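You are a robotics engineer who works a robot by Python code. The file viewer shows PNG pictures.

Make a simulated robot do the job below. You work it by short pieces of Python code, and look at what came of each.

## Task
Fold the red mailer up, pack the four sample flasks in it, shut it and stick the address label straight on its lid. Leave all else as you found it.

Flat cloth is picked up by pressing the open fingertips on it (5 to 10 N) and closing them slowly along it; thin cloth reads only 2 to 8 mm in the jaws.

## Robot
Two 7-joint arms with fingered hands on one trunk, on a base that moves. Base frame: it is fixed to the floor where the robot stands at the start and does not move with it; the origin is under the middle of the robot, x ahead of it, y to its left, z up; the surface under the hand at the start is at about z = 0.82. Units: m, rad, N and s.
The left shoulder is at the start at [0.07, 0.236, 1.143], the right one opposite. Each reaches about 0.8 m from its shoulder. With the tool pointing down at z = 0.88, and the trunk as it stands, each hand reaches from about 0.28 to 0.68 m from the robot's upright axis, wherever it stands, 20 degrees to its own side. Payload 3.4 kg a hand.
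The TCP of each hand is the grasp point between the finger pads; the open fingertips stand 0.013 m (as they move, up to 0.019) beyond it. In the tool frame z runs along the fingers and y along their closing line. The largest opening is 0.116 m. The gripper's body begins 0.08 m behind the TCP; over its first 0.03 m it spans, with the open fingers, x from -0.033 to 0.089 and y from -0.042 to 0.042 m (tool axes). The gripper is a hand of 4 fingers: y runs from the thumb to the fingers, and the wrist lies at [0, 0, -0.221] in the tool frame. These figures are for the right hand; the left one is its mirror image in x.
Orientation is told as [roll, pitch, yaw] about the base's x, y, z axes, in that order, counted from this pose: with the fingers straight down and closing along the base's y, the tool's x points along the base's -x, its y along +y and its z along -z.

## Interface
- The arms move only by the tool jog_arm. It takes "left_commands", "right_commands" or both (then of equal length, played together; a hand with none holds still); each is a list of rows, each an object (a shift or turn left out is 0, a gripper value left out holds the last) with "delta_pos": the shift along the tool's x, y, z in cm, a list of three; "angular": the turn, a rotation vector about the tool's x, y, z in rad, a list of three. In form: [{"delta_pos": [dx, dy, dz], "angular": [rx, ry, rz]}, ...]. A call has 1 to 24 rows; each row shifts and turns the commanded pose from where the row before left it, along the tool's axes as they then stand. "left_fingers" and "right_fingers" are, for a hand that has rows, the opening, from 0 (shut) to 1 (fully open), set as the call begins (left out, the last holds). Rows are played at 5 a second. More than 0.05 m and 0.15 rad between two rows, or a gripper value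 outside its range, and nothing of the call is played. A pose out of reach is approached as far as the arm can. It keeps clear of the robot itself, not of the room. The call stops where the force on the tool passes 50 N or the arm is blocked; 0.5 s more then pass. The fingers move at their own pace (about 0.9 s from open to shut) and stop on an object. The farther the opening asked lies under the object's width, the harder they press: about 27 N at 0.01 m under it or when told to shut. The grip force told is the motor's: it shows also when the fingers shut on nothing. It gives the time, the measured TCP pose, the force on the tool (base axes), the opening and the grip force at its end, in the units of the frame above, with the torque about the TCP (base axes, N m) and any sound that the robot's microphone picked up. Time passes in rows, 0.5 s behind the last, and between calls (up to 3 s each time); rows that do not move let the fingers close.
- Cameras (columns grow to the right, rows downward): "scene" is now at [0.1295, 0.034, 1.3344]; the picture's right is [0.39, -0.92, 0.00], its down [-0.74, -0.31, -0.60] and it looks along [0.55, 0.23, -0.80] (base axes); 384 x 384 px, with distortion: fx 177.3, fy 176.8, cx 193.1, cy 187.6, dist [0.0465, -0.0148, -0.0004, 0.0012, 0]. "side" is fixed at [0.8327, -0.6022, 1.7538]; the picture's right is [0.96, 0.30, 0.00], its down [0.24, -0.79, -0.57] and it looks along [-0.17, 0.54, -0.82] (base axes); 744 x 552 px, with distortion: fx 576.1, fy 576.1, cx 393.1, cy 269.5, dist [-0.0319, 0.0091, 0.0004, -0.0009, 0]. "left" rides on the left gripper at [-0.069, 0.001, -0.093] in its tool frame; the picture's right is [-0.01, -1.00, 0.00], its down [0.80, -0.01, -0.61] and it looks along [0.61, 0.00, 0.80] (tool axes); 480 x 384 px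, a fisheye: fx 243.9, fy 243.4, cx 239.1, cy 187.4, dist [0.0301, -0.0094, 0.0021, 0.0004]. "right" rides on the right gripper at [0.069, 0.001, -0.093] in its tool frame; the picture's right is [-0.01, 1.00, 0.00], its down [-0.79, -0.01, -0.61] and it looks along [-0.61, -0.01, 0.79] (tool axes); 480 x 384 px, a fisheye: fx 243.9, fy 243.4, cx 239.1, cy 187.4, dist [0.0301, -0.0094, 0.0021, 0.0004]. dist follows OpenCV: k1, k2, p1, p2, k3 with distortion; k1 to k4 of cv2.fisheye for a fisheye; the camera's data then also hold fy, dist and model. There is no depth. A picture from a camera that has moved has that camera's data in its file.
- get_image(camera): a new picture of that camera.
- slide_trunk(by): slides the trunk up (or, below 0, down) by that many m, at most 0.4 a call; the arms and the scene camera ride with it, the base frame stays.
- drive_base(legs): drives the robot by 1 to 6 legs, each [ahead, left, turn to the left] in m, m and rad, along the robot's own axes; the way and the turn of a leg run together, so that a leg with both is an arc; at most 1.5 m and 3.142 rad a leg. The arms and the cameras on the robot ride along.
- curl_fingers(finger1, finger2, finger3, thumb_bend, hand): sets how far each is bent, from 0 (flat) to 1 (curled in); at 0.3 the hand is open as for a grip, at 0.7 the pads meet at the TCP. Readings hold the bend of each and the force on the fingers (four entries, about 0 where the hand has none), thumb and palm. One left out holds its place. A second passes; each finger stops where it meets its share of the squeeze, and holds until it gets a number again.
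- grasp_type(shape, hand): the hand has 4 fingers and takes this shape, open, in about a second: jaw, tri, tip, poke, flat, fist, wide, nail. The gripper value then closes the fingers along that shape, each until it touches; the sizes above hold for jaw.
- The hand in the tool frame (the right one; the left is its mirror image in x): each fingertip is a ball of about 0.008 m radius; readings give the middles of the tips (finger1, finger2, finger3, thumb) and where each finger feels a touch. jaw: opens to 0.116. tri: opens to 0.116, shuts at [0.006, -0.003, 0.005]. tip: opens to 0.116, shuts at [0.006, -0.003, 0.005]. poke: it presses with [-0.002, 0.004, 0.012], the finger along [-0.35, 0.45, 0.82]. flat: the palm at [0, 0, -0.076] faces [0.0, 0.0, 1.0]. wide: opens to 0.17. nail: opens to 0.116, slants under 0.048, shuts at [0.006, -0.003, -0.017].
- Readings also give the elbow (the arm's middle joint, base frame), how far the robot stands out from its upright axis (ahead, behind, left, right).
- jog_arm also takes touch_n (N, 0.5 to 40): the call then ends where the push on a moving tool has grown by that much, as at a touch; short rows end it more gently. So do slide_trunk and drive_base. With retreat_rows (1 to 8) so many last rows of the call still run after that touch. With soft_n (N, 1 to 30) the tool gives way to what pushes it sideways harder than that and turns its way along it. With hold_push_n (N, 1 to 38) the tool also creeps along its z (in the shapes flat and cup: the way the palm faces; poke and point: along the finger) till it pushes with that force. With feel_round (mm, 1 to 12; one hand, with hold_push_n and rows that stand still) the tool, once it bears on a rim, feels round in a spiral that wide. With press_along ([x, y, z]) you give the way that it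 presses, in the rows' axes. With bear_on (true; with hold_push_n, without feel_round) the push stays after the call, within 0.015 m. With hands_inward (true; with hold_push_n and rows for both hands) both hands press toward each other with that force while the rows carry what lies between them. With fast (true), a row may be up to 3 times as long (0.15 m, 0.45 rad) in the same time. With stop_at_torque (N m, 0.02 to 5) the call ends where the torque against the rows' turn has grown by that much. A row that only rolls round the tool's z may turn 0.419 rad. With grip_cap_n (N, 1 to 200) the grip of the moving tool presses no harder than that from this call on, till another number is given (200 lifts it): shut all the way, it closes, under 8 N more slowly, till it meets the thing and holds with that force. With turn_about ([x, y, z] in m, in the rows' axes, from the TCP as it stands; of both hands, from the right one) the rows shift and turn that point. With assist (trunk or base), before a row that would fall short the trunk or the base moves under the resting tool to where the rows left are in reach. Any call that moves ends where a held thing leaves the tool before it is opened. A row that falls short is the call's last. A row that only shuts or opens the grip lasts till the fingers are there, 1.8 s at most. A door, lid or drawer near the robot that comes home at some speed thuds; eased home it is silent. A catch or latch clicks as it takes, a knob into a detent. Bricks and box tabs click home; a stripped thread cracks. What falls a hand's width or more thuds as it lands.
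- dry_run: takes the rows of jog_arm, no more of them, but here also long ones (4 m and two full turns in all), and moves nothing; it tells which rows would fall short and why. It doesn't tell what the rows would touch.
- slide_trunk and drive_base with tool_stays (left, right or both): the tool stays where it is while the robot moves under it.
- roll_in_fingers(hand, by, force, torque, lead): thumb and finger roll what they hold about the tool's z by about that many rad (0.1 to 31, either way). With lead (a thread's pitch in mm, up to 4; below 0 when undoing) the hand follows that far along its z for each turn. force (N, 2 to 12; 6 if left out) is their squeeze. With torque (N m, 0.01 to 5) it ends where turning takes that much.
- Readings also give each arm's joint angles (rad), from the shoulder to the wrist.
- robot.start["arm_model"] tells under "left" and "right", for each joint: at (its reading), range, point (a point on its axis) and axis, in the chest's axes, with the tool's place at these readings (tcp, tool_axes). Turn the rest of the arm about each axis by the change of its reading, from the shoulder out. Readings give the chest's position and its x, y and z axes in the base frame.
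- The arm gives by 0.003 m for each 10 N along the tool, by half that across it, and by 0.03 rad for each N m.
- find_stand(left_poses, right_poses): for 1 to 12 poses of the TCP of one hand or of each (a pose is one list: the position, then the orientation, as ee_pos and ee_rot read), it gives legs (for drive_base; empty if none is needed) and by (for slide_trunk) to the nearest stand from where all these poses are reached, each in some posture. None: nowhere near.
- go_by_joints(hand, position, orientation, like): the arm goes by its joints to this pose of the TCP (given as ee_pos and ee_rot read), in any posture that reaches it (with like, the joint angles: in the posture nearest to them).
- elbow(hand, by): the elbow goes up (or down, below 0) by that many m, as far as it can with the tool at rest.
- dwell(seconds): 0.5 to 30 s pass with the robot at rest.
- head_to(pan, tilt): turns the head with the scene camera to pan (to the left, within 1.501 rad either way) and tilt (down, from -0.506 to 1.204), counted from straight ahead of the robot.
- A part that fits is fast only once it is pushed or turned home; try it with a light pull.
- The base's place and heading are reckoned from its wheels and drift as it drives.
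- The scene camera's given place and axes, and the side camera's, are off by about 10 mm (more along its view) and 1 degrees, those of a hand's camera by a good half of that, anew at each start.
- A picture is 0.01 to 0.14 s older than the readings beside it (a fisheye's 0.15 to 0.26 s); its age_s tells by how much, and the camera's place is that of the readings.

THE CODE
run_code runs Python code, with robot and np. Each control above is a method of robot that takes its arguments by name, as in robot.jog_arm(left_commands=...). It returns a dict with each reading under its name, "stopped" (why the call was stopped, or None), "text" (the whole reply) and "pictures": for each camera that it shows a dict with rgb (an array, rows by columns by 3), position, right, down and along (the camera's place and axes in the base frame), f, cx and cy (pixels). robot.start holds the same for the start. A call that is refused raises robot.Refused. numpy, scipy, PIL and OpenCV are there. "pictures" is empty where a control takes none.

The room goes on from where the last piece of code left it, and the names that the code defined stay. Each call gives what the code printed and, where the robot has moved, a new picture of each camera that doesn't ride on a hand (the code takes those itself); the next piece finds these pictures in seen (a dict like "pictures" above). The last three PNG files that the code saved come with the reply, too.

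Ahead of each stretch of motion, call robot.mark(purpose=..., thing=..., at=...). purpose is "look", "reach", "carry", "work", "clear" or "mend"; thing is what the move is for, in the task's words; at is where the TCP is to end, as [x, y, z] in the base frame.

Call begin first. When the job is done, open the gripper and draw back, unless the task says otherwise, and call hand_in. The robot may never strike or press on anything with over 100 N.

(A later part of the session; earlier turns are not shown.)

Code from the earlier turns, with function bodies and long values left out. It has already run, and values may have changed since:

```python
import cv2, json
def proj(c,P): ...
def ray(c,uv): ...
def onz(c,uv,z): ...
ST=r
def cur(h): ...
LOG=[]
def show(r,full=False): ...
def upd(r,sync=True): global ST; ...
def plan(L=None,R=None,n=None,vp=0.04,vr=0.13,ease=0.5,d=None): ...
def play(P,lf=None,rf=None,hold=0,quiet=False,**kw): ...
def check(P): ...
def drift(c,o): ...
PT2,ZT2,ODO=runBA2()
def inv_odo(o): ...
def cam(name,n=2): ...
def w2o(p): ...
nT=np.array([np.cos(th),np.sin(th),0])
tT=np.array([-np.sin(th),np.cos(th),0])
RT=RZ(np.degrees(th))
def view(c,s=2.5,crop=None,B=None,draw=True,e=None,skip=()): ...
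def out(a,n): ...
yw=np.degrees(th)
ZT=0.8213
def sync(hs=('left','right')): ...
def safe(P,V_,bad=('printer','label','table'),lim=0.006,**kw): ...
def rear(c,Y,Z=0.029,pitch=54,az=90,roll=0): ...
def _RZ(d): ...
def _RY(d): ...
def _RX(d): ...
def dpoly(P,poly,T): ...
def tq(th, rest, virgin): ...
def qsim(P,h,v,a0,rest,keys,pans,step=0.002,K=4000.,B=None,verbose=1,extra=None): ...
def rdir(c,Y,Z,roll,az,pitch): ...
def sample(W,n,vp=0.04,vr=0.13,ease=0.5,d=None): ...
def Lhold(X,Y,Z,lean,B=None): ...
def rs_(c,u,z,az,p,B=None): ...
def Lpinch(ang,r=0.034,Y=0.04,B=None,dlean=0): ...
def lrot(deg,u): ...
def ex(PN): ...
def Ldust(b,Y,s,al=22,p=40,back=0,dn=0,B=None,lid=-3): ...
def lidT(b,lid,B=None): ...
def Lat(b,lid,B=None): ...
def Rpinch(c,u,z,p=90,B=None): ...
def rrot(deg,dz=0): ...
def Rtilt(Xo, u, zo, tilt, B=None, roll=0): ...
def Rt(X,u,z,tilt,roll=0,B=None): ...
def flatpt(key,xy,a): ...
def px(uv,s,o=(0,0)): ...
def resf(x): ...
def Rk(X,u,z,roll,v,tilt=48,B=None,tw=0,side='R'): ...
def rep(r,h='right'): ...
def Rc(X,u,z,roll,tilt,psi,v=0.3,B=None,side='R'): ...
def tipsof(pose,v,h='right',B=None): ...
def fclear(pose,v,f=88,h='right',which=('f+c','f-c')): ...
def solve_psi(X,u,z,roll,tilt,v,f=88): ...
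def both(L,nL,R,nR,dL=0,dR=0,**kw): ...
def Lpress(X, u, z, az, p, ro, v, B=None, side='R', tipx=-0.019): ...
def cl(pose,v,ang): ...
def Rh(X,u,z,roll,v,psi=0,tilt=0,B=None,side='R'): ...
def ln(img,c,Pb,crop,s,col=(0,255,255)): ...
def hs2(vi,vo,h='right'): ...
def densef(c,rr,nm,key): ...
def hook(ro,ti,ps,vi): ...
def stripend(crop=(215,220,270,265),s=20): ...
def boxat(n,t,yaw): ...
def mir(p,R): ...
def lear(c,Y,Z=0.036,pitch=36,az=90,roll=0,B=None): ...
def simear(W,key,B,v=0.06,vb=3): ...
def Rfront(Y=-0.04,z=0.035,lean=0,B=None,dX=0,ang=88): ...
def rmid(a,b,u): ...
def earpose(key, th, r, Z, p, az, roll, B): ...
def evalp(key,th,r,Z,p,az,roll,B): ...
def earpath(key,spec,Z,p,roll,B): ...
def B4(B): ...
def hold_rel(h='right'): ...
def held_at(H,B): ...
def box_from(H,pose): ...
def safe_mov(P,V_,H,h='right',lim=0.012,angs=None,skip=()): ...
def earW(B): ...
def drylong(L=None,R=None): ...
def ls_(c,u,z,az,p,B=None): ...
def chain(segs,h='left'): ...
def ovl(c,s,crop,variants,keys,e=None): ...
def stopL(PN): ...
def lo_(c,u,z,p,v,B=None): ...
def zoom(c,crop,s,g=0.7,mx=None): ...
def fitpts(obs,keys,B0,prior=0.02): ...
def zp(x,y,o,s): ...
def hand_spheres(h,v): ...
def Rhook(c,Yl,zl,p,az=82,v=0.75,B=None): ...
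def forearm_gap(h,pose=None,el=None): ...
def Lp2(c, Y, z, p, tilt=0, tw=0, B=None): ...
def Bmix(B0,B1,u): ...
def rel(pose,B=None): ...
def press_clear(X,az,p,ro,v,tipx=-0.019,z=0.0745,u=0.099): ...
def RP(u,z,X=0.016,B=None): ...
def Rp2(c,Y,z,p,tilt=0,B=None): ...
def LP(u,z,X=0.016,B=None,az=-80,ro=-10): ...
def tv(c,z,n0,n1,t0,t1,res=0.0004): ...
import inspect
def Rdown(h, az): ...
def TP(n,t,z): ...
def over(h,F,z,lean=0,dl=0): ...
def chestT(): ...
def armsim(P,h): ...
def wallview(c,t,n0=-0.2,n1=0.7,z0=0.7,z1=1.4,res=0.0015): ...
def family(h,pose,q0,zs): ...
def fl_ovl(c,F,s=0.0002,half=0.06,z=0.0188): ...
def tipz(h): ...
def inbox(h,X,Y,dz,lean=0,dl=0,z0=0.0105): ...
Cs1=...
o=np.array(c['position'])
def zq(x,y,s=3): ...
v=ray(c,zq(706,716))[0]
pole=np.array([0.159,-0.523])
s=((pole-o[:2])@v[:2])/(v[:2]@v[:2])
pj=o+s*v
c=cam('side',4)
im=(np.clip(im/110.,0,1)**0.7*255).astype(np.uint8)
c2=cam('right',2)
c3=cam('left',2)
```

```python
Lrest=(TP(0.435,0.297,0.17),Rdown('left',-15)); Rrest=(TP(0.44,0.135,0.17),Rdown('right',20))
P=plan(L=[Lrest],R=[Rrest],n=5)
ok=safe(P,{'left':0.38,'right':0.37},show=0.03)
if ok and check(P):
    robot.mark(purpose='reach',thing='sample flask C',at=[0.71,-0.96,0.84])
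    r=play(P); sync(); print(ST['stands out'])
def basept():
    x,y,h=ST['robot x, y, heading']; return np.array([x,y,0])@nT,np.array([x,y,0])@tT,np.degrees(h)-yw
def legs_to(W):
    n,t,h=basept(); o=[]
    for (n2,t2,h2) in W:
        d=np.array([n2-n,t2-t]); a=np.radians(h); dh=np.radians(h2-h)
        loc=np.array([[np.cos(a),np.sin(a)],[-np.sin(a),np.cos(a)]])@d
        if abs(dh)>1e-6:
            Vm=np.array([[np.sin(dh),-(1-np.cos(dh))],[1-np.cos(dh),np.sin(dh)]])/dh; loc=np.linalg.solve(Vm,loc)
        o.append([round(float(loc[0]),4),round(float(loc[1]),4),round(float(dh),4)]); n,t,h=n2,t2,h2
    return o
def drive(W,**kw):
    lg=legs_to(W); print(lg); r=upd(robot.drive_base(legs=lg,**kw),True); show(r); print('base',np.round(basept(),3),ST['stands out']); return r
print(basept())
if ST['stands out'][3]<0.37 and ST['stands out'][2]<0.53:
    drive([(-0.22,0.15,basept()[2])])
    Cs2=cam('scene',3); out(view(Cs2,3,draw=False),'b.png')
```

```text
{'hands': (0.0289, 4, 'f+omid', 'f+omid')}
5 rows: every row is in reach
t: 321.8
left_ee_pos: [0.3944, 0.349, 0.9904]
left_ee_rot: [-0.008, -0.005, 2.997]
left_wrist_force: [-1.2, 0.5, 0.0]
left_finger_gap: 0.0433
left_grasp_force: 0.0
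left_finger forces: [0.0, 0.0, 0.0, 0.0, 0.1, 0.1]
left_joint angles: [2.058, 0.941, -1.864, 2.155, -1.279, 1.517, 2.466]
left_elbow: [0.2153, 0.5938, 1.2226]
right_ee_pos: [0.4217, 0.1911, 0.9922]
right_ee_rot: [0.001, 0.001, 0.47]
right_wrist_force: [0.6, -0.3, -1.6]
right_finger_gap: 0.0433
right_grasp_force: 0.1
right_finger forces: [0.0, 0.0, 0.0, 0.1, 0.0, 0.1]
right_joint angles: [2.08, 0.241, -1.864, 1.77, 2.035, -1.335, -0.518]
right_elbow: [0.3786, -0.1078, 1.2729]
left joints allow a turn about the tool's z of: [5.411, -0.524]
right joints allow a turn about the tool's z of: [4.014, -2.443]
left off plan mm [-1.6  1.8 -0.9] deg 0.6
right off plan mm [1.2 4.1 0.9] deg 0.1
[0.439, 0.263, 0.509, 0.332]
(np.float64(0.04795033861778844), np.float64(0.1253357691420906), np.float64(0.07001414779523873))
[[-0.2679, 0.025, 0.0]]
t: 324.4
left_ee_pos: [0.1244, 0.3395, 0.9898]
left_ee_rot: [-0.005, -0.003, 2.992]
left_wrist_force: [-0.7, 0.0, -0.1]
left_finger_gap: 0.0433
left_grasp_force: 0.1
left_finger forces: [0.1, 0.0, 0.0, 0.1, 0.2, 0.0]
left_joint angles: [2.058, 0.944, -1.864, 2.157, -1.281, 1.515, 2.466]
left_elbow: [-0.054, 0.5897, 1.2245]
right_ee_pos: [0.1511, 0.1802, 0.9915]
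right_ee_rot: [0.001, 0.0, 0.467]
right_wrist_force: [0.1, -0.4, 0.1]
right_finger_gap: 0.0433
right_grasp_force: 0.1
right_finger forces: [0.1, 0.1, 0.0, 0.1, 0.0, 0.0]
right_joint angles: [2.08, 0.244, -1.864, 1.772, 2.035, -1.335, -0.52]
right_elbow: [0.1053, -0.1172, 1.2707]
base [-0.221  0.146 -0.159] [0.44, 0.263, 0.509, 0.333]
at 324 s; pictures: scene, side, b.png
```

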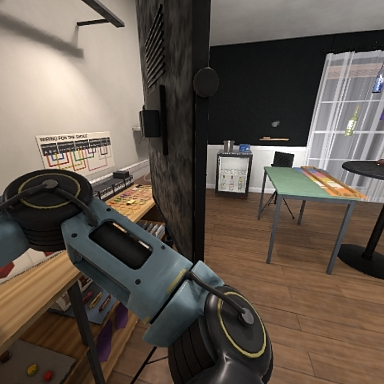

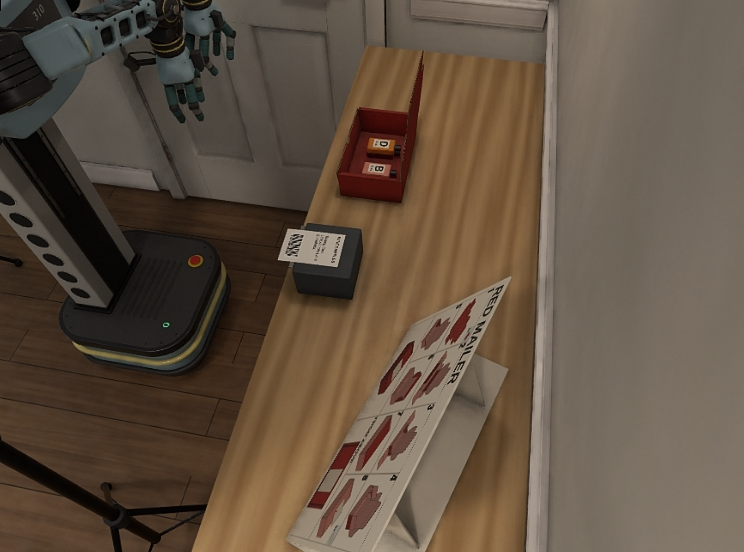

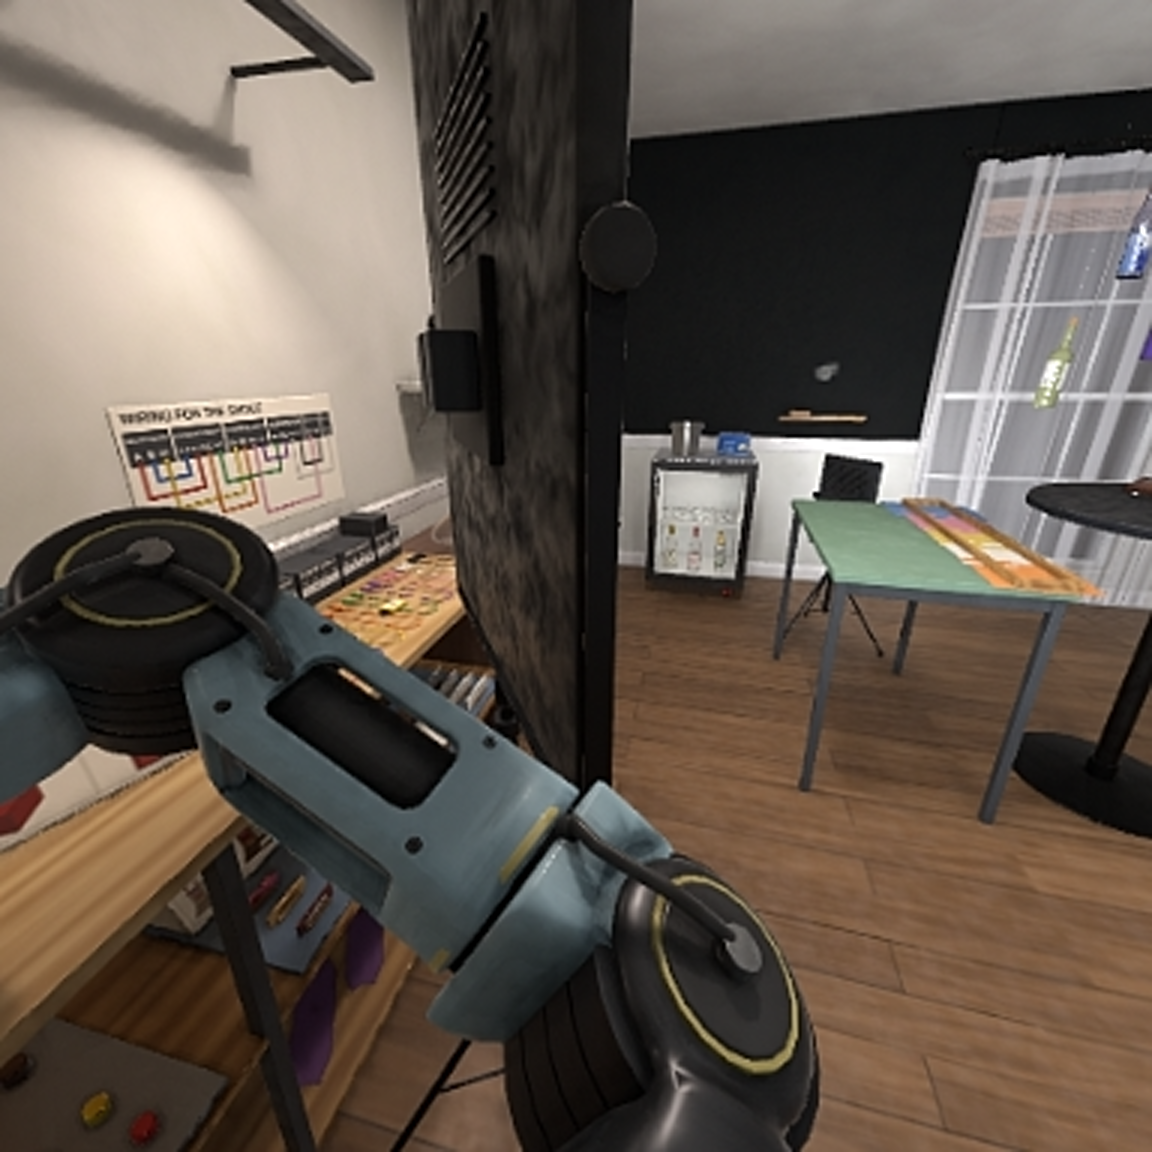

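```python
def cross2(c1,u1,c2,u2):
    v1=ray(c1,u1)[0]; v2=ray(c2,u2)[0]; o1=np.array(c1['position']); o2=np.array(c2['position'])
    s=np.linalg.solve(np.c_[v1[:2],-v2[:2]],(o2-o1)[:2]); return ((o1+s[0]*v1)@RT).round(3)
print('near bar',cross2(Cs1,zq(978,975),Cs2,zq(600,700)))
print('far edge',cross2(Cs1,zq(601,560),Cs2,zq(455,560)))
for nm,xy,z in [('green leg1',(805,790),0),('green leg2',(988,822),0),('green leg3',(778,658),0),('green corner',(832,582),0.75),('flask C',(393,606),ZT+0.015),('table far corner',(466,600),ZT)]: print(nm,(onz(Cs2,zq(*xy),z)@RT).round(3))
c=cam('side',3)
# base outline from the fixed camera
im=tv(c,0.08,-0.6,0.2,-0.3,0.5,0.001); im=(np.clip(im/110.,0,1)**0.7*255).astype(np.uint8)
n,t,_=basept(); cv2.rectangle(im,(int((0.5-t-0.24)/0.001),int((0.2-n-0.263)/0.001)),(int((0.5-t+0.24)/0.001),int((0.2-n+0.263)/0.001)),(0,255,255),1); out(im,'a.png')
out(zoom(Cs2,(90,160,170,230),12),'b.png')
```

```text
near bar [-0.089 -0.282  0.995]
far edge [ 0.273 -0.771  1.095]
green leg1 [-0.573 -1.574  0.   ]
green leg2 [-1.117 -1.574  0.   ]
green leg3 [-0.582 -2.496  0.   ]
green corner [-0.565 -1.657  0.75 ]
flask C [ 0.571 -1.006  0.836]
table far corner [ 0.427 -1.111  0.821]
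at 324 s; pictures: a.png, b.png
```

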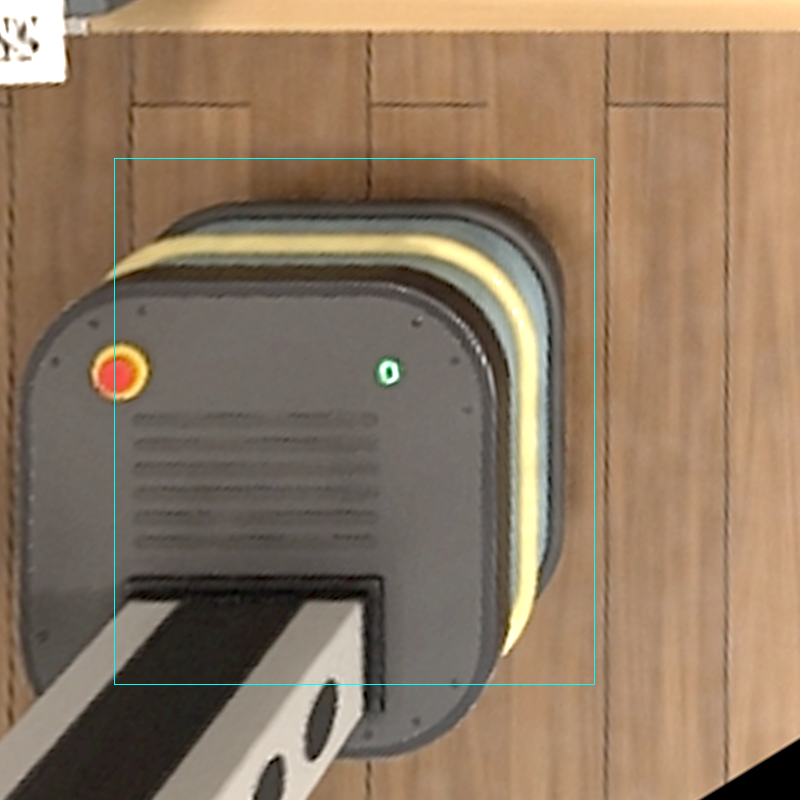

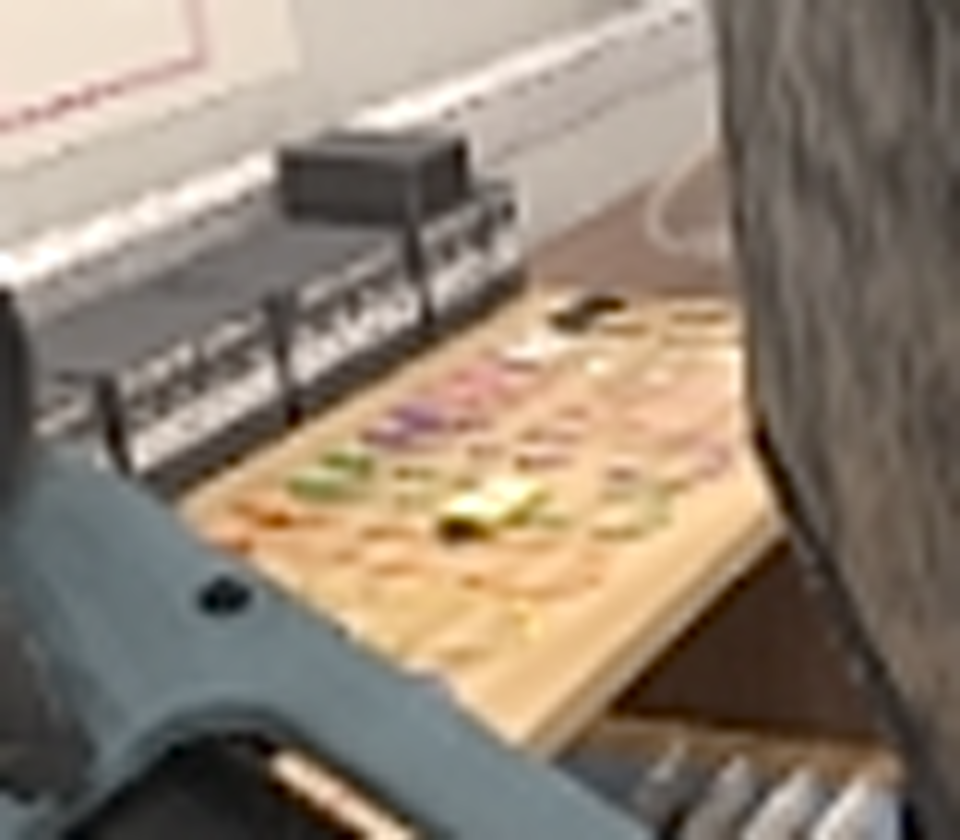

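```python
def allcams():
    o=[]
    def rec(k,v,d):
        if isinstance(v,dict):
            if 'rgb' in v and 'position' in v:
                if 'model' in v and 'dist' in v: o.append((k,v))
            elif d<3:
                for kk,vv in list(v.items()): rec(k+'.'+str(kk),vv,d+1)
        elif isinstance(v,(list,tuple)) and d<3 and len(v)<600:
            for i,vv in enumerate(v): rec(k+'[%d]'%i,vv,d+1)
    for k,v in list(globals().items()):
        if not k.startswith('_'): rec(k,v,0)
    rec('start',robot.start,0)
    return o
cands=allcams(); print(len(cands)); seen_=set(); good=[]
for k,c in cands:
    key=tuple(np.round(np.r_[c['position'],c['along']],2))
    if key in seen_: continue
    seen_.add(key); H,W=np.array(c['rgb']).shape[:2]; hits=[]
    for z in (0.0,0.4,1.0,1.3):
        p=-1.0*nT+0.11*tT+[0,0,z]; cc=dict(c)
        for kk in('position','right','down','along'): cc[kk]=np.array(cc[kk])
        uv=proj(cc,p)
        if np.all(np.isfinite(uv)) and 3<uv[0]<W-3 and 3<uv[1]<H-3 and (p-cc['position'])@cc['along']>0.2: hits.append((z,uv.round().tolist()))
    if hits: good.append((k,cc,hits))
good.sort(key=lambda g:-g[2][-1][0])
for k,c,h in good[:25]: print(k,(c['position']@RT).round(2),h)
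print(len(good))
if good: out(np.hstack([zoom(c,(0,0,480,384),1.6) for k,c,h in good[:2] if np.array(c['rgb']).shape[1]==480]),'a.png')
```

```text
130
S0.left [0.44 0.28 1.12] [(0.0, [283.0, 246.0]), (0.4, [290.0, 294.0])]
CS0.right [0.51 0.09 0.96] [(0.0, [454.0, 187.0])]
CSa.right [0.51 0.09 0.96] [(0.0, [453.0, 187.0])]
CSc.right [0.51 0.09 0.95] [(0.0, [454.0, 186.0])]
4
at 324 s; pictures: a.png
```

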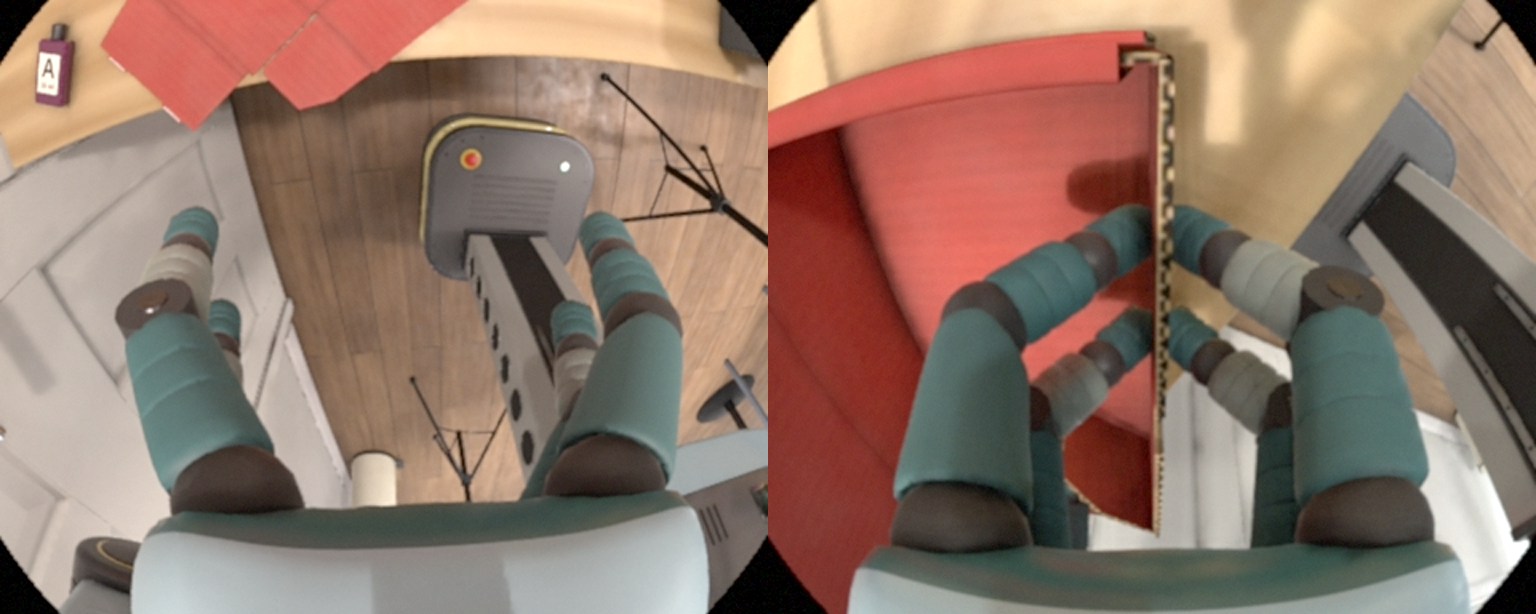

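```python
cS=good[0][1]
print('pole2',(onz(cS,np.array([460,431])/1.6,0.1)@RT).round(3),'foot',(onz(cS,np.array([412,378])/1.6,0.0)@RT).round(3),'far foot',(onz(cS,np.array([435,437])/1.6,0.0)@RT).round(3),'pole1',(onz(cS,np.array([668,170])/1.6,0.1)@RT).round(3))
def body():
    n,t,h=basept(); a=np.radians(h); Rm=np.array([[np.cos(a),np.sin(a)],[-np.sin(a),np.cos(a)]]); C=[]
    loc=lambda p:Rm@((np.array(p)@RT)[:2]-[n,t])
    for hd,s in(('left',1),('right',-1)):
        p,R=cur(hd); w=loc(p-0.221*R[:,2]); e=loc(ST[hd+'_elbow']); sh=np.array([0.07,s*0.245])
        C+=[(sh,0.088),(e,0.072),(w,0.064),(loc(p),0.07)]+[(sh+(e-sh)*u,0.055) for u in(.33,.66)]+[(e+(w-e)*u,0.05) for u in(.33,.66)]
    C+=[(np.array([0.03,0]),0.17),(np.array([-0.13,0.03]),0.075),(np.array([-0.13,-0.03]),0.075)]
    F=[(np.array([x*0.163,y*0.14]),0.1) for x in(-1,-.5,0,.5,1) for y in(-1,0,1)]
    return C,F
def dseg(p,a,b): a,b=np.array(a),np.array(b); u=np.clip((p-a)@(b-a)/max((b-a)@(b-a),1e-12),0,1); return np.linalg.norm(p-a-u*(b-a))
HI={'panel':((-0.089,-0.282),(0.278,-0.796),0.025),'battery':((0.10,-0.46),(0.18,-0.57),0.04),'door':((-2,0.705),(1,0.705),0),'disc2':((-1.1,0.13),(-1.1,0.13),0.35)}
LO={'l1a':((0.095,-0.538),(0.331,-0.37),0.015),'l1b':((0.095,-0.538),(0.119,-0.83),0.015),'l1c':((0.095,-0.538),(-0.174,-0.405),0.015),'l2a':((-1.1,0.13),(-0.885,0.305),0.015),'l2b':((-1.1,0.13),(-1.02,-0.16),0.03),'table':((0.4255,-3),(0.4255,0.7),0),'green':((-0.565,-1.57),(-1.15,-1.57),0.03),'green2':((-0.565,-1.57),(-0.565,-2.5),0.03)}
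def pathgap(W,start=None,bd=None):
    C,F=bd or body(); cur_=np.array(start or basept()); res={}
    for w in W:
        w=np.array(w,float); a=np.radians(cur_[2]); dh=np.radians(w[2]-cur_[2]); rot=lambda a:np.array([[np.cos(a),-np.sin(a)],[np.sin(a),np.cos(a)]])
        Vm=lambda x:np.eye(2) if abs(x)<1e-6 else np.array([[np.sin(x),-(1-np.cos(x))],[1-np.cos(x),np.sin(x)]])/x
        loc=np.linalg.solve(Vm(dh),rot(-a)@(w[:2]-cur_[:2]))
        for u in np.linspace(0,1,25):
            p=cur_[:2]+rot(a)@(Vm(dh*u)@loc*u); Rm=rot(a+dh*u)
            for S,O in((C,HI),(F,LO)):
                for k,(p1,p2,r_) in O.items():
                    d=min(dseg(p+Rm@c,p1,p2)-rr-r_ for c,rr in S)
                    if k not in res or d<res[k][0]: res[k]=(round(float(d),3),p.round(2).tolist())
        cur_=w
    print({k:v for k,v in res.items() if v[0]<0.15})
pathgap([(-0.35,0.155,0),(-0.45,0.18,-62)])
pathgap([(-0.35,0.155,0),(-0.45,0.18,-62),(-0.50,0.02,-23),(-0.66,-0.38,-23)])
```

```text
pole2 [-1.169  0.081  0.1  ] foot [-0.862  0.289  0.   ] far foot [-1.362  0.194  0.   ] pole1 [ 0.069 -0.592  0.1  ]
{'panel': (0.007, [-0.37, 0.15]), 'door': (0.031, [-0.34, 0.15]), 'disc2': (0.045, [-0.45, 0.18]), 'l2a': (0.124, [-0.45, 0.18])}
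{'panel': (0.006, [-0.55, -0.11]), 'door': (0.031, [-0.34, 0.15]), 'disc2': (0.042, [-0.53, -0.06]), 'l2a': (0.116, [-0.47, 0.16]), 'l2b': (0.12, [-0.58, -0.18])}
at 324 s; pictures: none, as the robot has not moved
```

```python
HI['disc2']=((-1.087,0.10),(-1.087,0.10),0.35); LO['l2a']=((-1.087,0.10),(-0.88,0.30),0.015); LO['l2b']=((-1.087,0.10),(-1.03,-0.18),0.02)
for W in ([(-0.46,0.15,0),(-0.47,0.20,-60)],[(-0.47,0.15,0),(-0.48,0.22,-60)],[(-0.49,0.15,0),(-0.49,0.20,-60)],[(-0.47,0.15,0),(-0.49,0.18,-20),(-0.49,0.2,-60)]): pathgap(W)
print(np.array(Cs2['position'])@RT-[basept()[0],basept()[1],0])
```

```text
{'panel': (0.06, [-0.4, 0.15]), 'door': (0.036, [-0.44, 0.15]), 'disc2': (0.01, [-0.47, 0.2]), 'l2a': (0.092, [-0.47, 0.2])}
{'panel': (0.06, [-0.4, 0.15]), 'door': (0.036, [-0.45, 0.15]), 'disc2': (-0.004, [-0.48, 0.22]), 'l2a': (0.077, [-0.48, 0.21])}
{'panel': (0.06, [-0.4, 0.15]), 'door': (0.036, [-0.47, 0.15]), 'disc2': (-0.01, [-0.49, 0.2]), 'l2a': (0.072, [-0.49, 0.2])}
{'panel': (0.06, [-0.4, 0.15]), 'door': (0.036, [-0.45, 0.15]), 'disc2': (-0.01, [-0.49, 0.2]), 'l2a': (0.073, [-0.49, 0.2])}
[ 0.06811205 -0.09187908  1.39160581]
at 324 s; pictures: none, as the robot has not moved
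```

```python
W=[(-0.45,0.15,0),(-0.455,0.19,-52)]; pathgap(W)
robot.mark(purpose='reach',thing='sample flask C',at=[0.71,-0.96,0.84])
r=drive(W)
robot.mark(purpose='look',thing='the way to sample flask C',at=list(cur('right')[0]))
r=upd(robot.head_to(pan=-1.5,tilt=0.3),False)
Cs3=cam('scene',3); out(view(Cs3,3,draw=False),'b.png')
```

```text
{'panel': (0.057, [-0.45, 0.15]), 'door': (0.036, [-0.43, 0.15]), 'disc2': (0.058, [-0.46, 0.19]), 'l2a': (0.11, [-0.46, 0.19])}
[[-0.2285, 0.004, 0.0028], [-0.0228, 0.0349, -0.9076]]
t: 328.4
left_ee_pos: [-0.0766, -0.0096, 0.9911]
left_ee_rot: [-0.007, -0.003, 2.099]
left_wrist_force: [0.9, -1.0, 0.4]
left_finger_gap: 0.0433
left_grasp_force: 0.1
left_finger forces: [0.1, 0.0, 0.1, 0.0, 0.0, 0.0]
left_joint angles: [2.058, 0.942, -1.864, 2.157, -1.281, 1.515, 2.466]
left_elbow: [0.0032, 0.2843, 1.2231]
right_ee_pos: [-0.1836, -0.1299, 0.9912]
right_ee_rot: [0.003, -0.001, -0.429]
right_wrist_force: [0.2, 0.7, 0.1]
right_finger_gap: 0.0433
right_grasp_force: 0.0
right_finger forces: [0.0, 0.0, 0.0, 0.0, 0.0, 0.0]
right_joint angles: [2.08, 0.244, -1.864, 1.772, 2.035, -1.335, -0.518]
right_elbow: [-0.4466, -0.2826, 1.2734]
base [ -0.454   0.191 -51.324] [0.44, 0.263, 0.509, 0.334]
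at 330 s; pictures: scene, side, b.png
```

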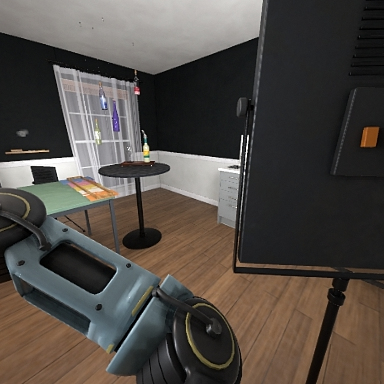

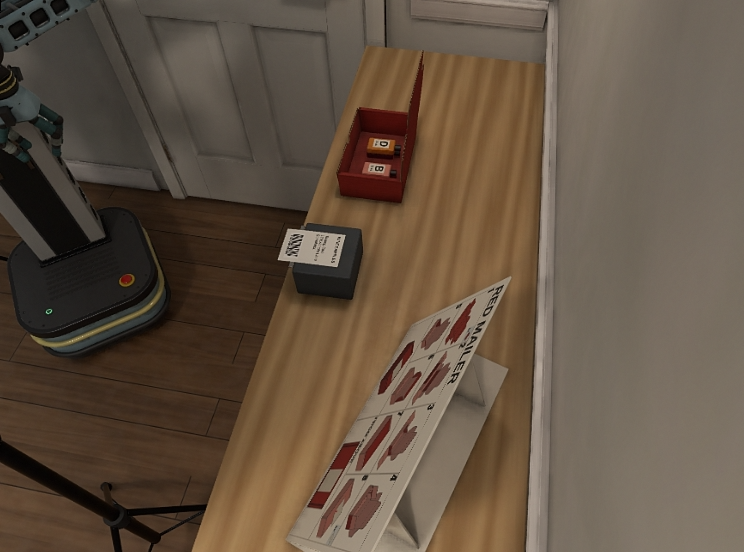

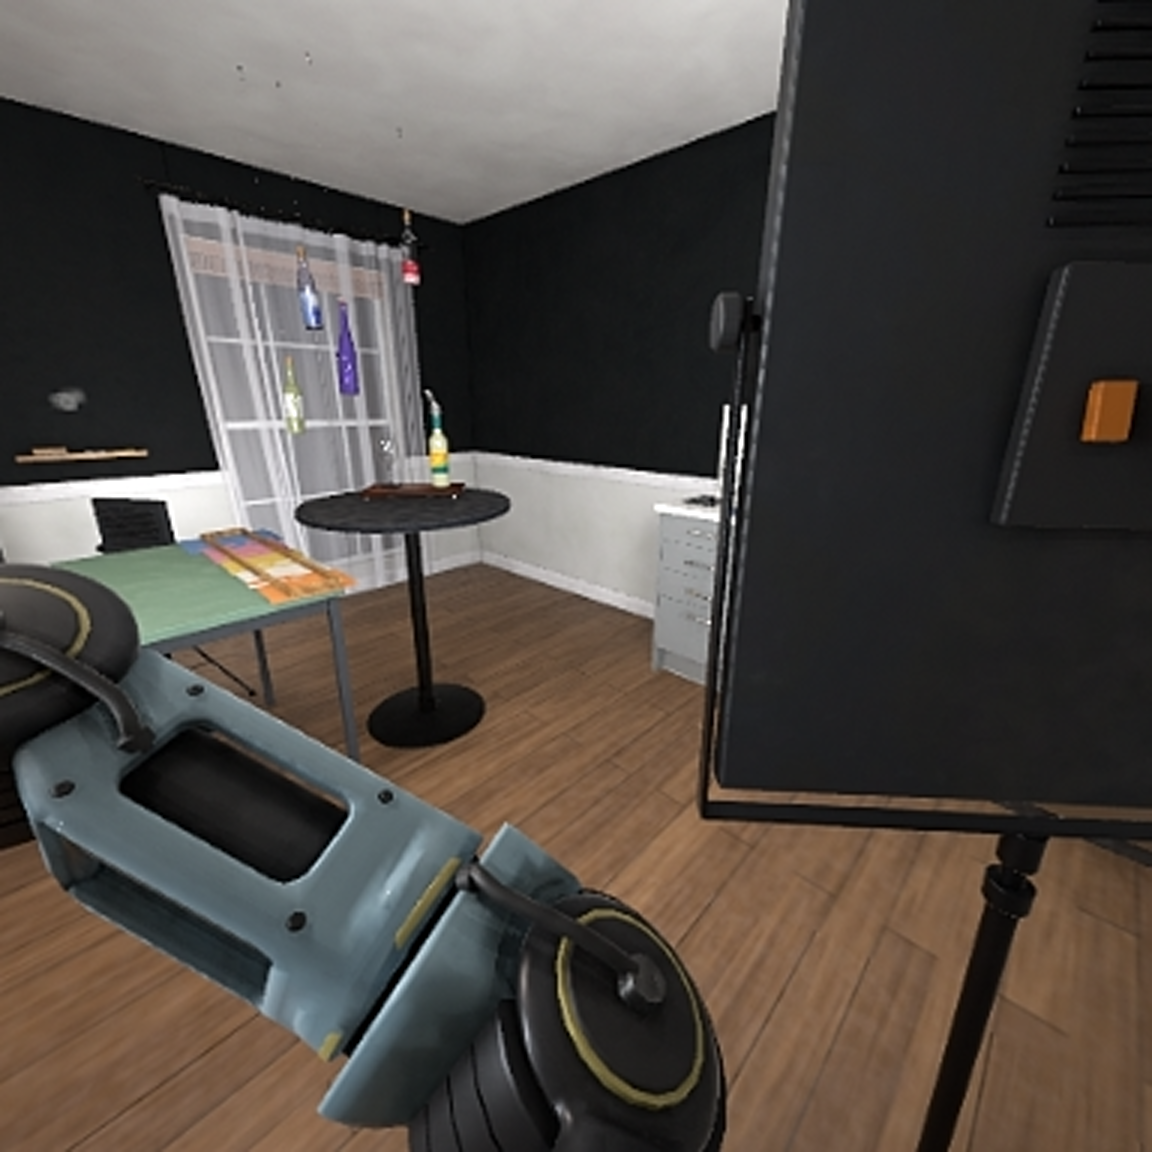

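```python
c=Cs3; o=np.array(c['position']); v=ray(c,zq(1028,826))[0]; p2=(-1.087*nT+0.10*tT)[:2]; s=((p2-o[:2])@v[:2])/(v[:2]@v[:2]); pj=o+s*v; print('yoke mid',(pj@RT).round(3))
e=onz(c,zq(703,812),pj[2])@RT; print('end',e.round(3),'other end',(2*(pj@RT)-e).round(3))
m=(pj@RT)[:2]; HI.pop('disc2'); HI['panel2']=(tuple(e[:2]),tuple(2*m-e[:2]),0.03); HI['batt2']=(tuple(m+[0.04,-0.06]),tuple(m+[0.06,0.1]),0.04)
for W in ([(-0.60,0.02,-10),(-0.66,-0.45,0),(-0.50,-0.95,10),(-0.15,-1.33,30),(0.03,-1.34,36)],
          [(-0.62,0.0,-15),(-0.66,-0.40,-15),(-0.50,-0.95,0),(-0.17,-1.33,25),(0.03,-1.36,36)],
          [(-0.62,0.0,-15),(-0.66,-0.40,-5),(-0.52,-0.95,0),(-0.2,-1.33,0)]): pathgap(W)
```

```text
yoke mid [-1.087  0.11   1.008]
end [-0.889 -0.116  1.008] other end [-1.284  0.335  1.008]
{'panel': (0.07, [-0.64, -0.23]), 'panel2': (0.024, [-0.63, -0.17]), 'l2a': (0.068, [-0.6, 0.03]), 'l2b': (0.099, [-0.65, -0.35]), 'table': (0.081, [0.03, -1.34]), 'green': (0.116, [-0.3, -1.2]), 'green2': (0.116, [-0.3, -1.2])}
{'panel': (0.054, [-0.65, -0.33]), 'panel2': (0.018, [-0.63, -0.13]), 'l2a': (0.069, [-0.62, 0.01]), 'l2b': (0.087, [-0.63, -0.12]), 'table': (0.081, [0.03, -1.36]), 'green': (0.097, [-0.3, -1.22]), 'green2': (0.097, [-0.3, -1.22])}
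{'panel': (0.07, [-0.65, -0.47]), 'panel2': (0.011, [-0.64, -0.13]), 'l2a': (0.069, [-0.62, 0.01]), 'l2b': (0.085, [-0.64, -0.1]), 'green': (0.089, [-0.24, -1.28]), 'green2': (0.089, [-0.24, -1.28])}
at 330 s; pictures: none, as the robot has not moved
```

```python
from scipy.optimize import minimize
BD=body()
def gaps(W,start=None,bd=None,ns=14):
    C,F=bd or BD; cur_=np.array(start or basept()); rot=lambda a:np.array([[np.cos(a),-np.sin(a)],[np.sin(a),np.cos(a)]])
    Vm=lambda x:np.eye(2) if abs(x)<1e-6 else np.array([[np.sin(x),-(1-np.cos(x))],[1-np.cos(x),np.sin(x)]])/x
    Cc=np.array([c for c,_ in C]); Cr=np.array([r for _,r in C]); Fc=np.array([c for c,_ in F]); Fr=np.array([r for _,r in F]); PC=[];PF=[]
    for w in W:
        w=np.array(w,float); a=np.radians(cur_[2]); dh=np.radians(w[2]-cur_[2]); loc=np.linalg.solve(Vm(dh),rot(-a)@(w[:2]-cur_[:2]))
        for u in np.linspace(0,1,ns+1)[1:]:
            p=cur_[:2]+rot(a)@(Vm(dh*u)@loc*u); Rm=rot(a+dh*u); PC.append(p+Cc@Rm.T); PF.append(p+Fc@Rm.T)
        cur_=w
    o={}
    for Pp,rr,O in((np.array(PC),Cr,HI),(np.array(PF),Fr,LO)):
        for k,(a,b,r_) in O.items():
            a,b=np.array(a),np.array(b); u=np.clip((Pp-a)@(b-a)/max((b-a)@(b-a),1e-12),0,1); o[k]=(np.linalg.norm(Pp-a-u[...,None]*(b-a),axis=-1)-rr-r_).min(1)
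    return o
def cost(x,tail,start=None):
    g=gaps([tuple(x[i:i+3]*[1,1,100]) for i in range(0,len(x),3)]+tail,start); d=np.concatenate(list(g.values())); return np.log(np.exp(-d/0.008).sum())*0.008
x0=np.array([-0.58,0.0,-0.2,-0.62,-0.3,-0.12,-0.6,-0.75,-0.05]); tail=[(-0.2,-1.28,20)]
s=minimize(lambda x:cost(x,tail)+0.03*((x-x0)**2).sum(),x0,method='BFGS',options={'maxiter':60})
Wout=[tuple((s.x[i:i+3]*[1,1,100]).round(3)) for i in range(0,9,3)]+tail; print(Wout); pathgap(Wout)
```

```text
[(np.float64(-0.48), np.float64(0.088), np.float64(-17.568)), (np.float64(-0.618), np.float64(-0.424), np.float64(22.337)), (np.float64(-0.702), np.float64(-0.753), np.float64(-1.214)), (-0.2, -1.28, 20)]
{'panel': (0.073, [-0.6, -0.2]), 'panel2': (0.058, [-0.6, -0.18]), 'l1c': (0.137, [-0.62, -0.33]), 'l2a': (0.111, [-0.46, 0.19]), 'l2b': (0.101, [-0.62, -0.31]), 'green': (0.108, [-0.3, -1.21]), 'green2': (0.108, [-0.3, -1.21])}
at 330 s; pictures: none, as the robot has not moved
```

```python
def cost2(x):
    W=[(x[0],x[1],-20),(x[2],x[3],10),(x[4],x[5],18),(-0.2,-1.30,26)]; d=np.concatenate(list(gaps(W).values())); return np.log(np.exp(-d/0.006).sum())*0.006
x0=np.array([-0.49,0.07,-0.62,-0.40,-0.55,-0.92])
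s=minimize(lambda x:cost2(x)+0.1*((x-x0)**2).sum(),x0,method='BFGS',options={'maxiter':60}); x=s.x.round(3)
Wout=[(x[0],x[1],-20),(x[2],x[3],10),(x[4],x[5],18),(-0.2,-1.30,26)]; print(x); pathgap(Wout)
g=gaps(Wout,ns=30)
if min(v.min() for v in g.values())>0.045:
    robot.mark(purpose='reach',thing='sample flask C',at=[0.71,-0.96,0.84])
    r=upd(robot.head_to(pan=0.0,tilt=0.75),False)
    r=drive(Wout)
    Cs4=cam('scene',4); out(view(Cs4,3,draw=False),'b.png')
```

```text
[-0.454  0.118 -0.633 -0.337 -0.582 -0.928]
{'panel': (0.065, [-0.62, -0.28]), 'panel2': (0.057, [-0.61, -0.2]), 'l2a': (0.111, [-0.45, 0.19]), 'l2b': (0.097, [-0.63, -0.34]), 'green': (0.107, [-0.32, -1.2]), 'green2': (0.107, [-0.32, -1.2])}
[[0.043, -0.06, 0.5467], [-0.1403, -0.4743, 0.5236], [-0.0936, -0.5863, 0.1396], [0.215, -0.4884, 0.1396]]
t: 341.8
left_ee_pos: [0.1761, -0.9696, 0.9898]
left_ee_rot: [-0.004, -0.002, -2.839]
left_wrist_force: [0.5, 0.1, 0.4]
left_finger_gap: 0.0433
left_grasp_force: 0.0
left_finger forces: [0.0, 0.0, 0.0, 0.1, 0.0, 0.0]
left_joint angles: [2.059, 0.944, -1.864, 2.159, -1.281, 1.515, 2.466]
left_elbow: [-0.0912, -0.8246, 1.2244]
right_ee_pos: [0.2695, -1.1006, 0.9918]
right_ee_rot: [0.004, 0.001, 0.916]
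right_wrist_force: [0.4, 0.0, 0.6]
right_finger_gap: 0.0433
right_grasp_force: 0.0
right_finger forces: [0.0, 0.0, 0.0, 0.1, 0.1, 0.0]
right_joint angles: [2.082, 0.244, -1.864, 1.773, 2.035, -1.335, -0.518]
right_elbow: [0.3612, -1.3895, 1.2694]
base [-0.206 -1.31  25.681] [0.439, 0.263, 0.511, 0.332]
at 342 s; pictures: scene, side, b.png
```

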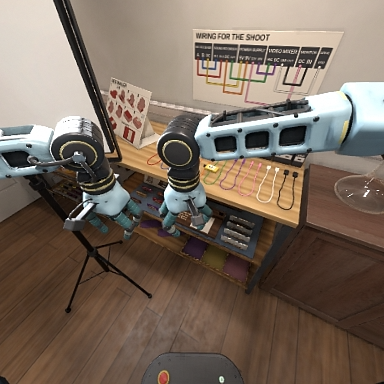

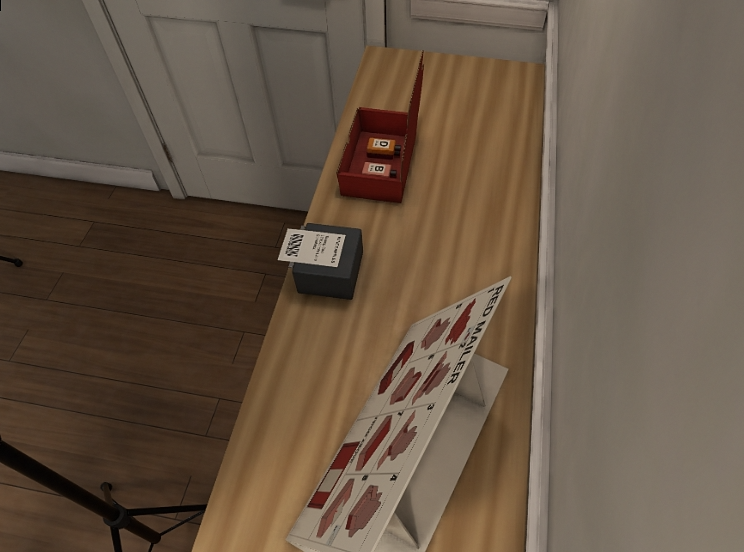

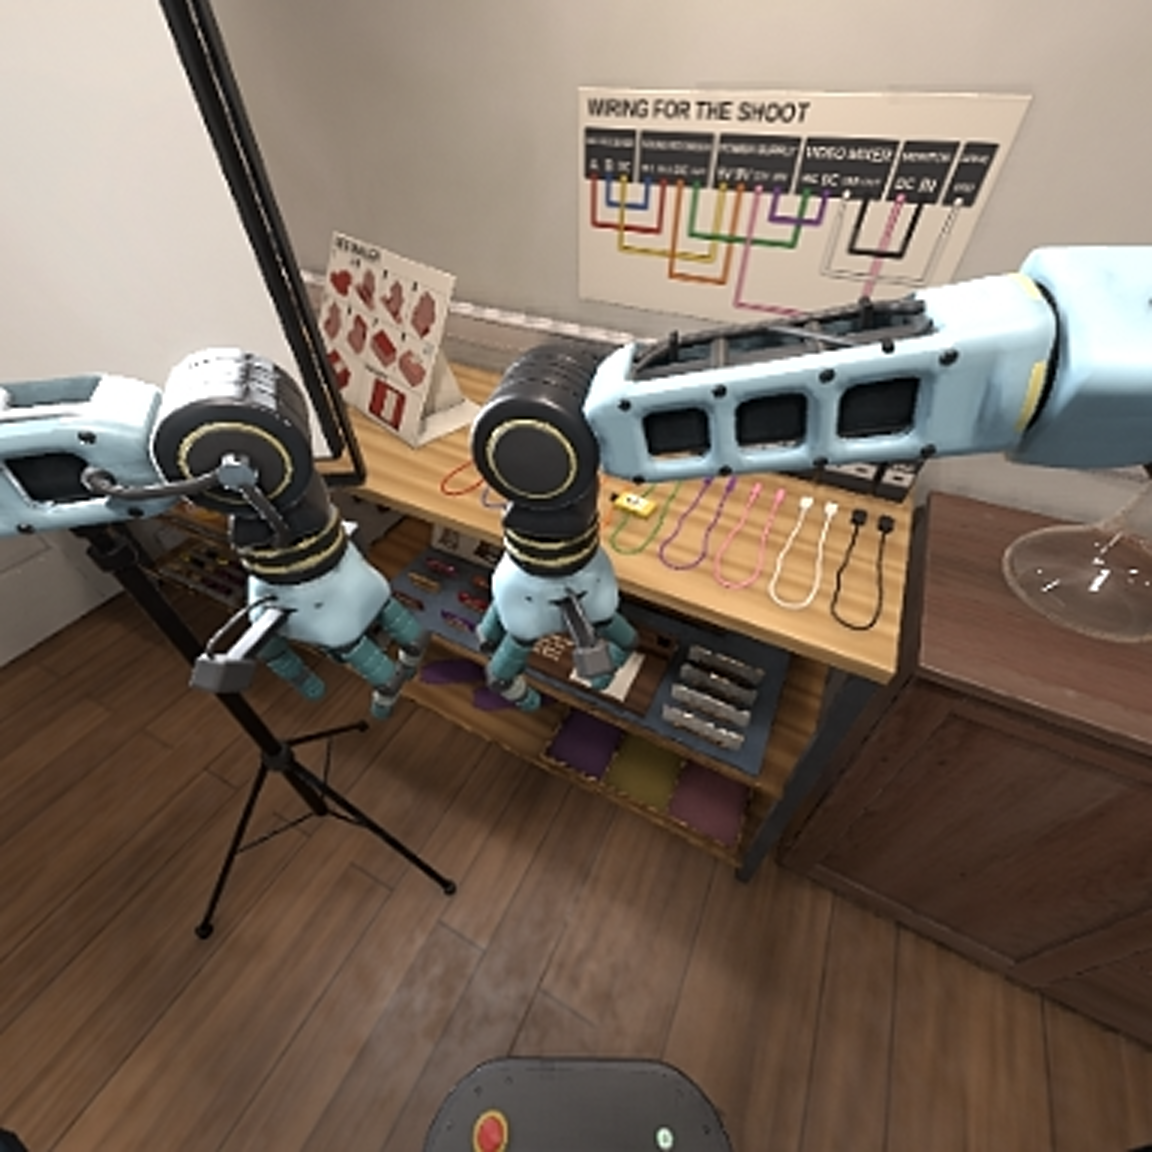

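```python
c=Cs4
for nm,xy,z in [('foot c (-.174,-.405)',(203,932),0.01),('foot b (.119,-.83)',(450,888),0.01),('foot a (.331,-.37)',(365,726),0.01),('table corner',(893,673),ZT),('table edge',(400,503),ZT),('yoke far',(362,481),0.99),('table leg',(742,882),0),('cabinet',(917,668),0.8),('cabinet foot',(780,865),0),('decanter',(1100,600),0.85),('C',(636,503),ZT+0.02)]: print(nm,(onz(c,zq(*xy),z)@RT).round(3))
out(tv(c,ZT+0.015,0.42,0.78,-1.25,-0.85,0.0004),'a.png'); out(zoom(c,(190,150,250,195),16,0.8),'b.png')
```

```text
foot c (-.174,-.405) [-0.174 -0.411  0.01 ]
foot b (.119,-.83) [ 0.115 -0.827  0.01 ]
foot a (.331,-.37) [ 0.333 -0.377  0.01 ]
table corner [ 0.411 -1.419  0.821]
table edge [ 0.416 -0.671  0.821]
yoke far [ 0.272 -0.787  0.99 ]
table leg [ 0.419 -1.404  0.   ]
cabinet [ 0.452 -1.451  0.8  ]
cabinet foot [ 0.492 -1.473  0.   ]
decanter [ 0.615 -1.628  0.85 ]
C [ 0.563 -1.031  0.841]
at 342 s; pictures: a.png, b.png
```

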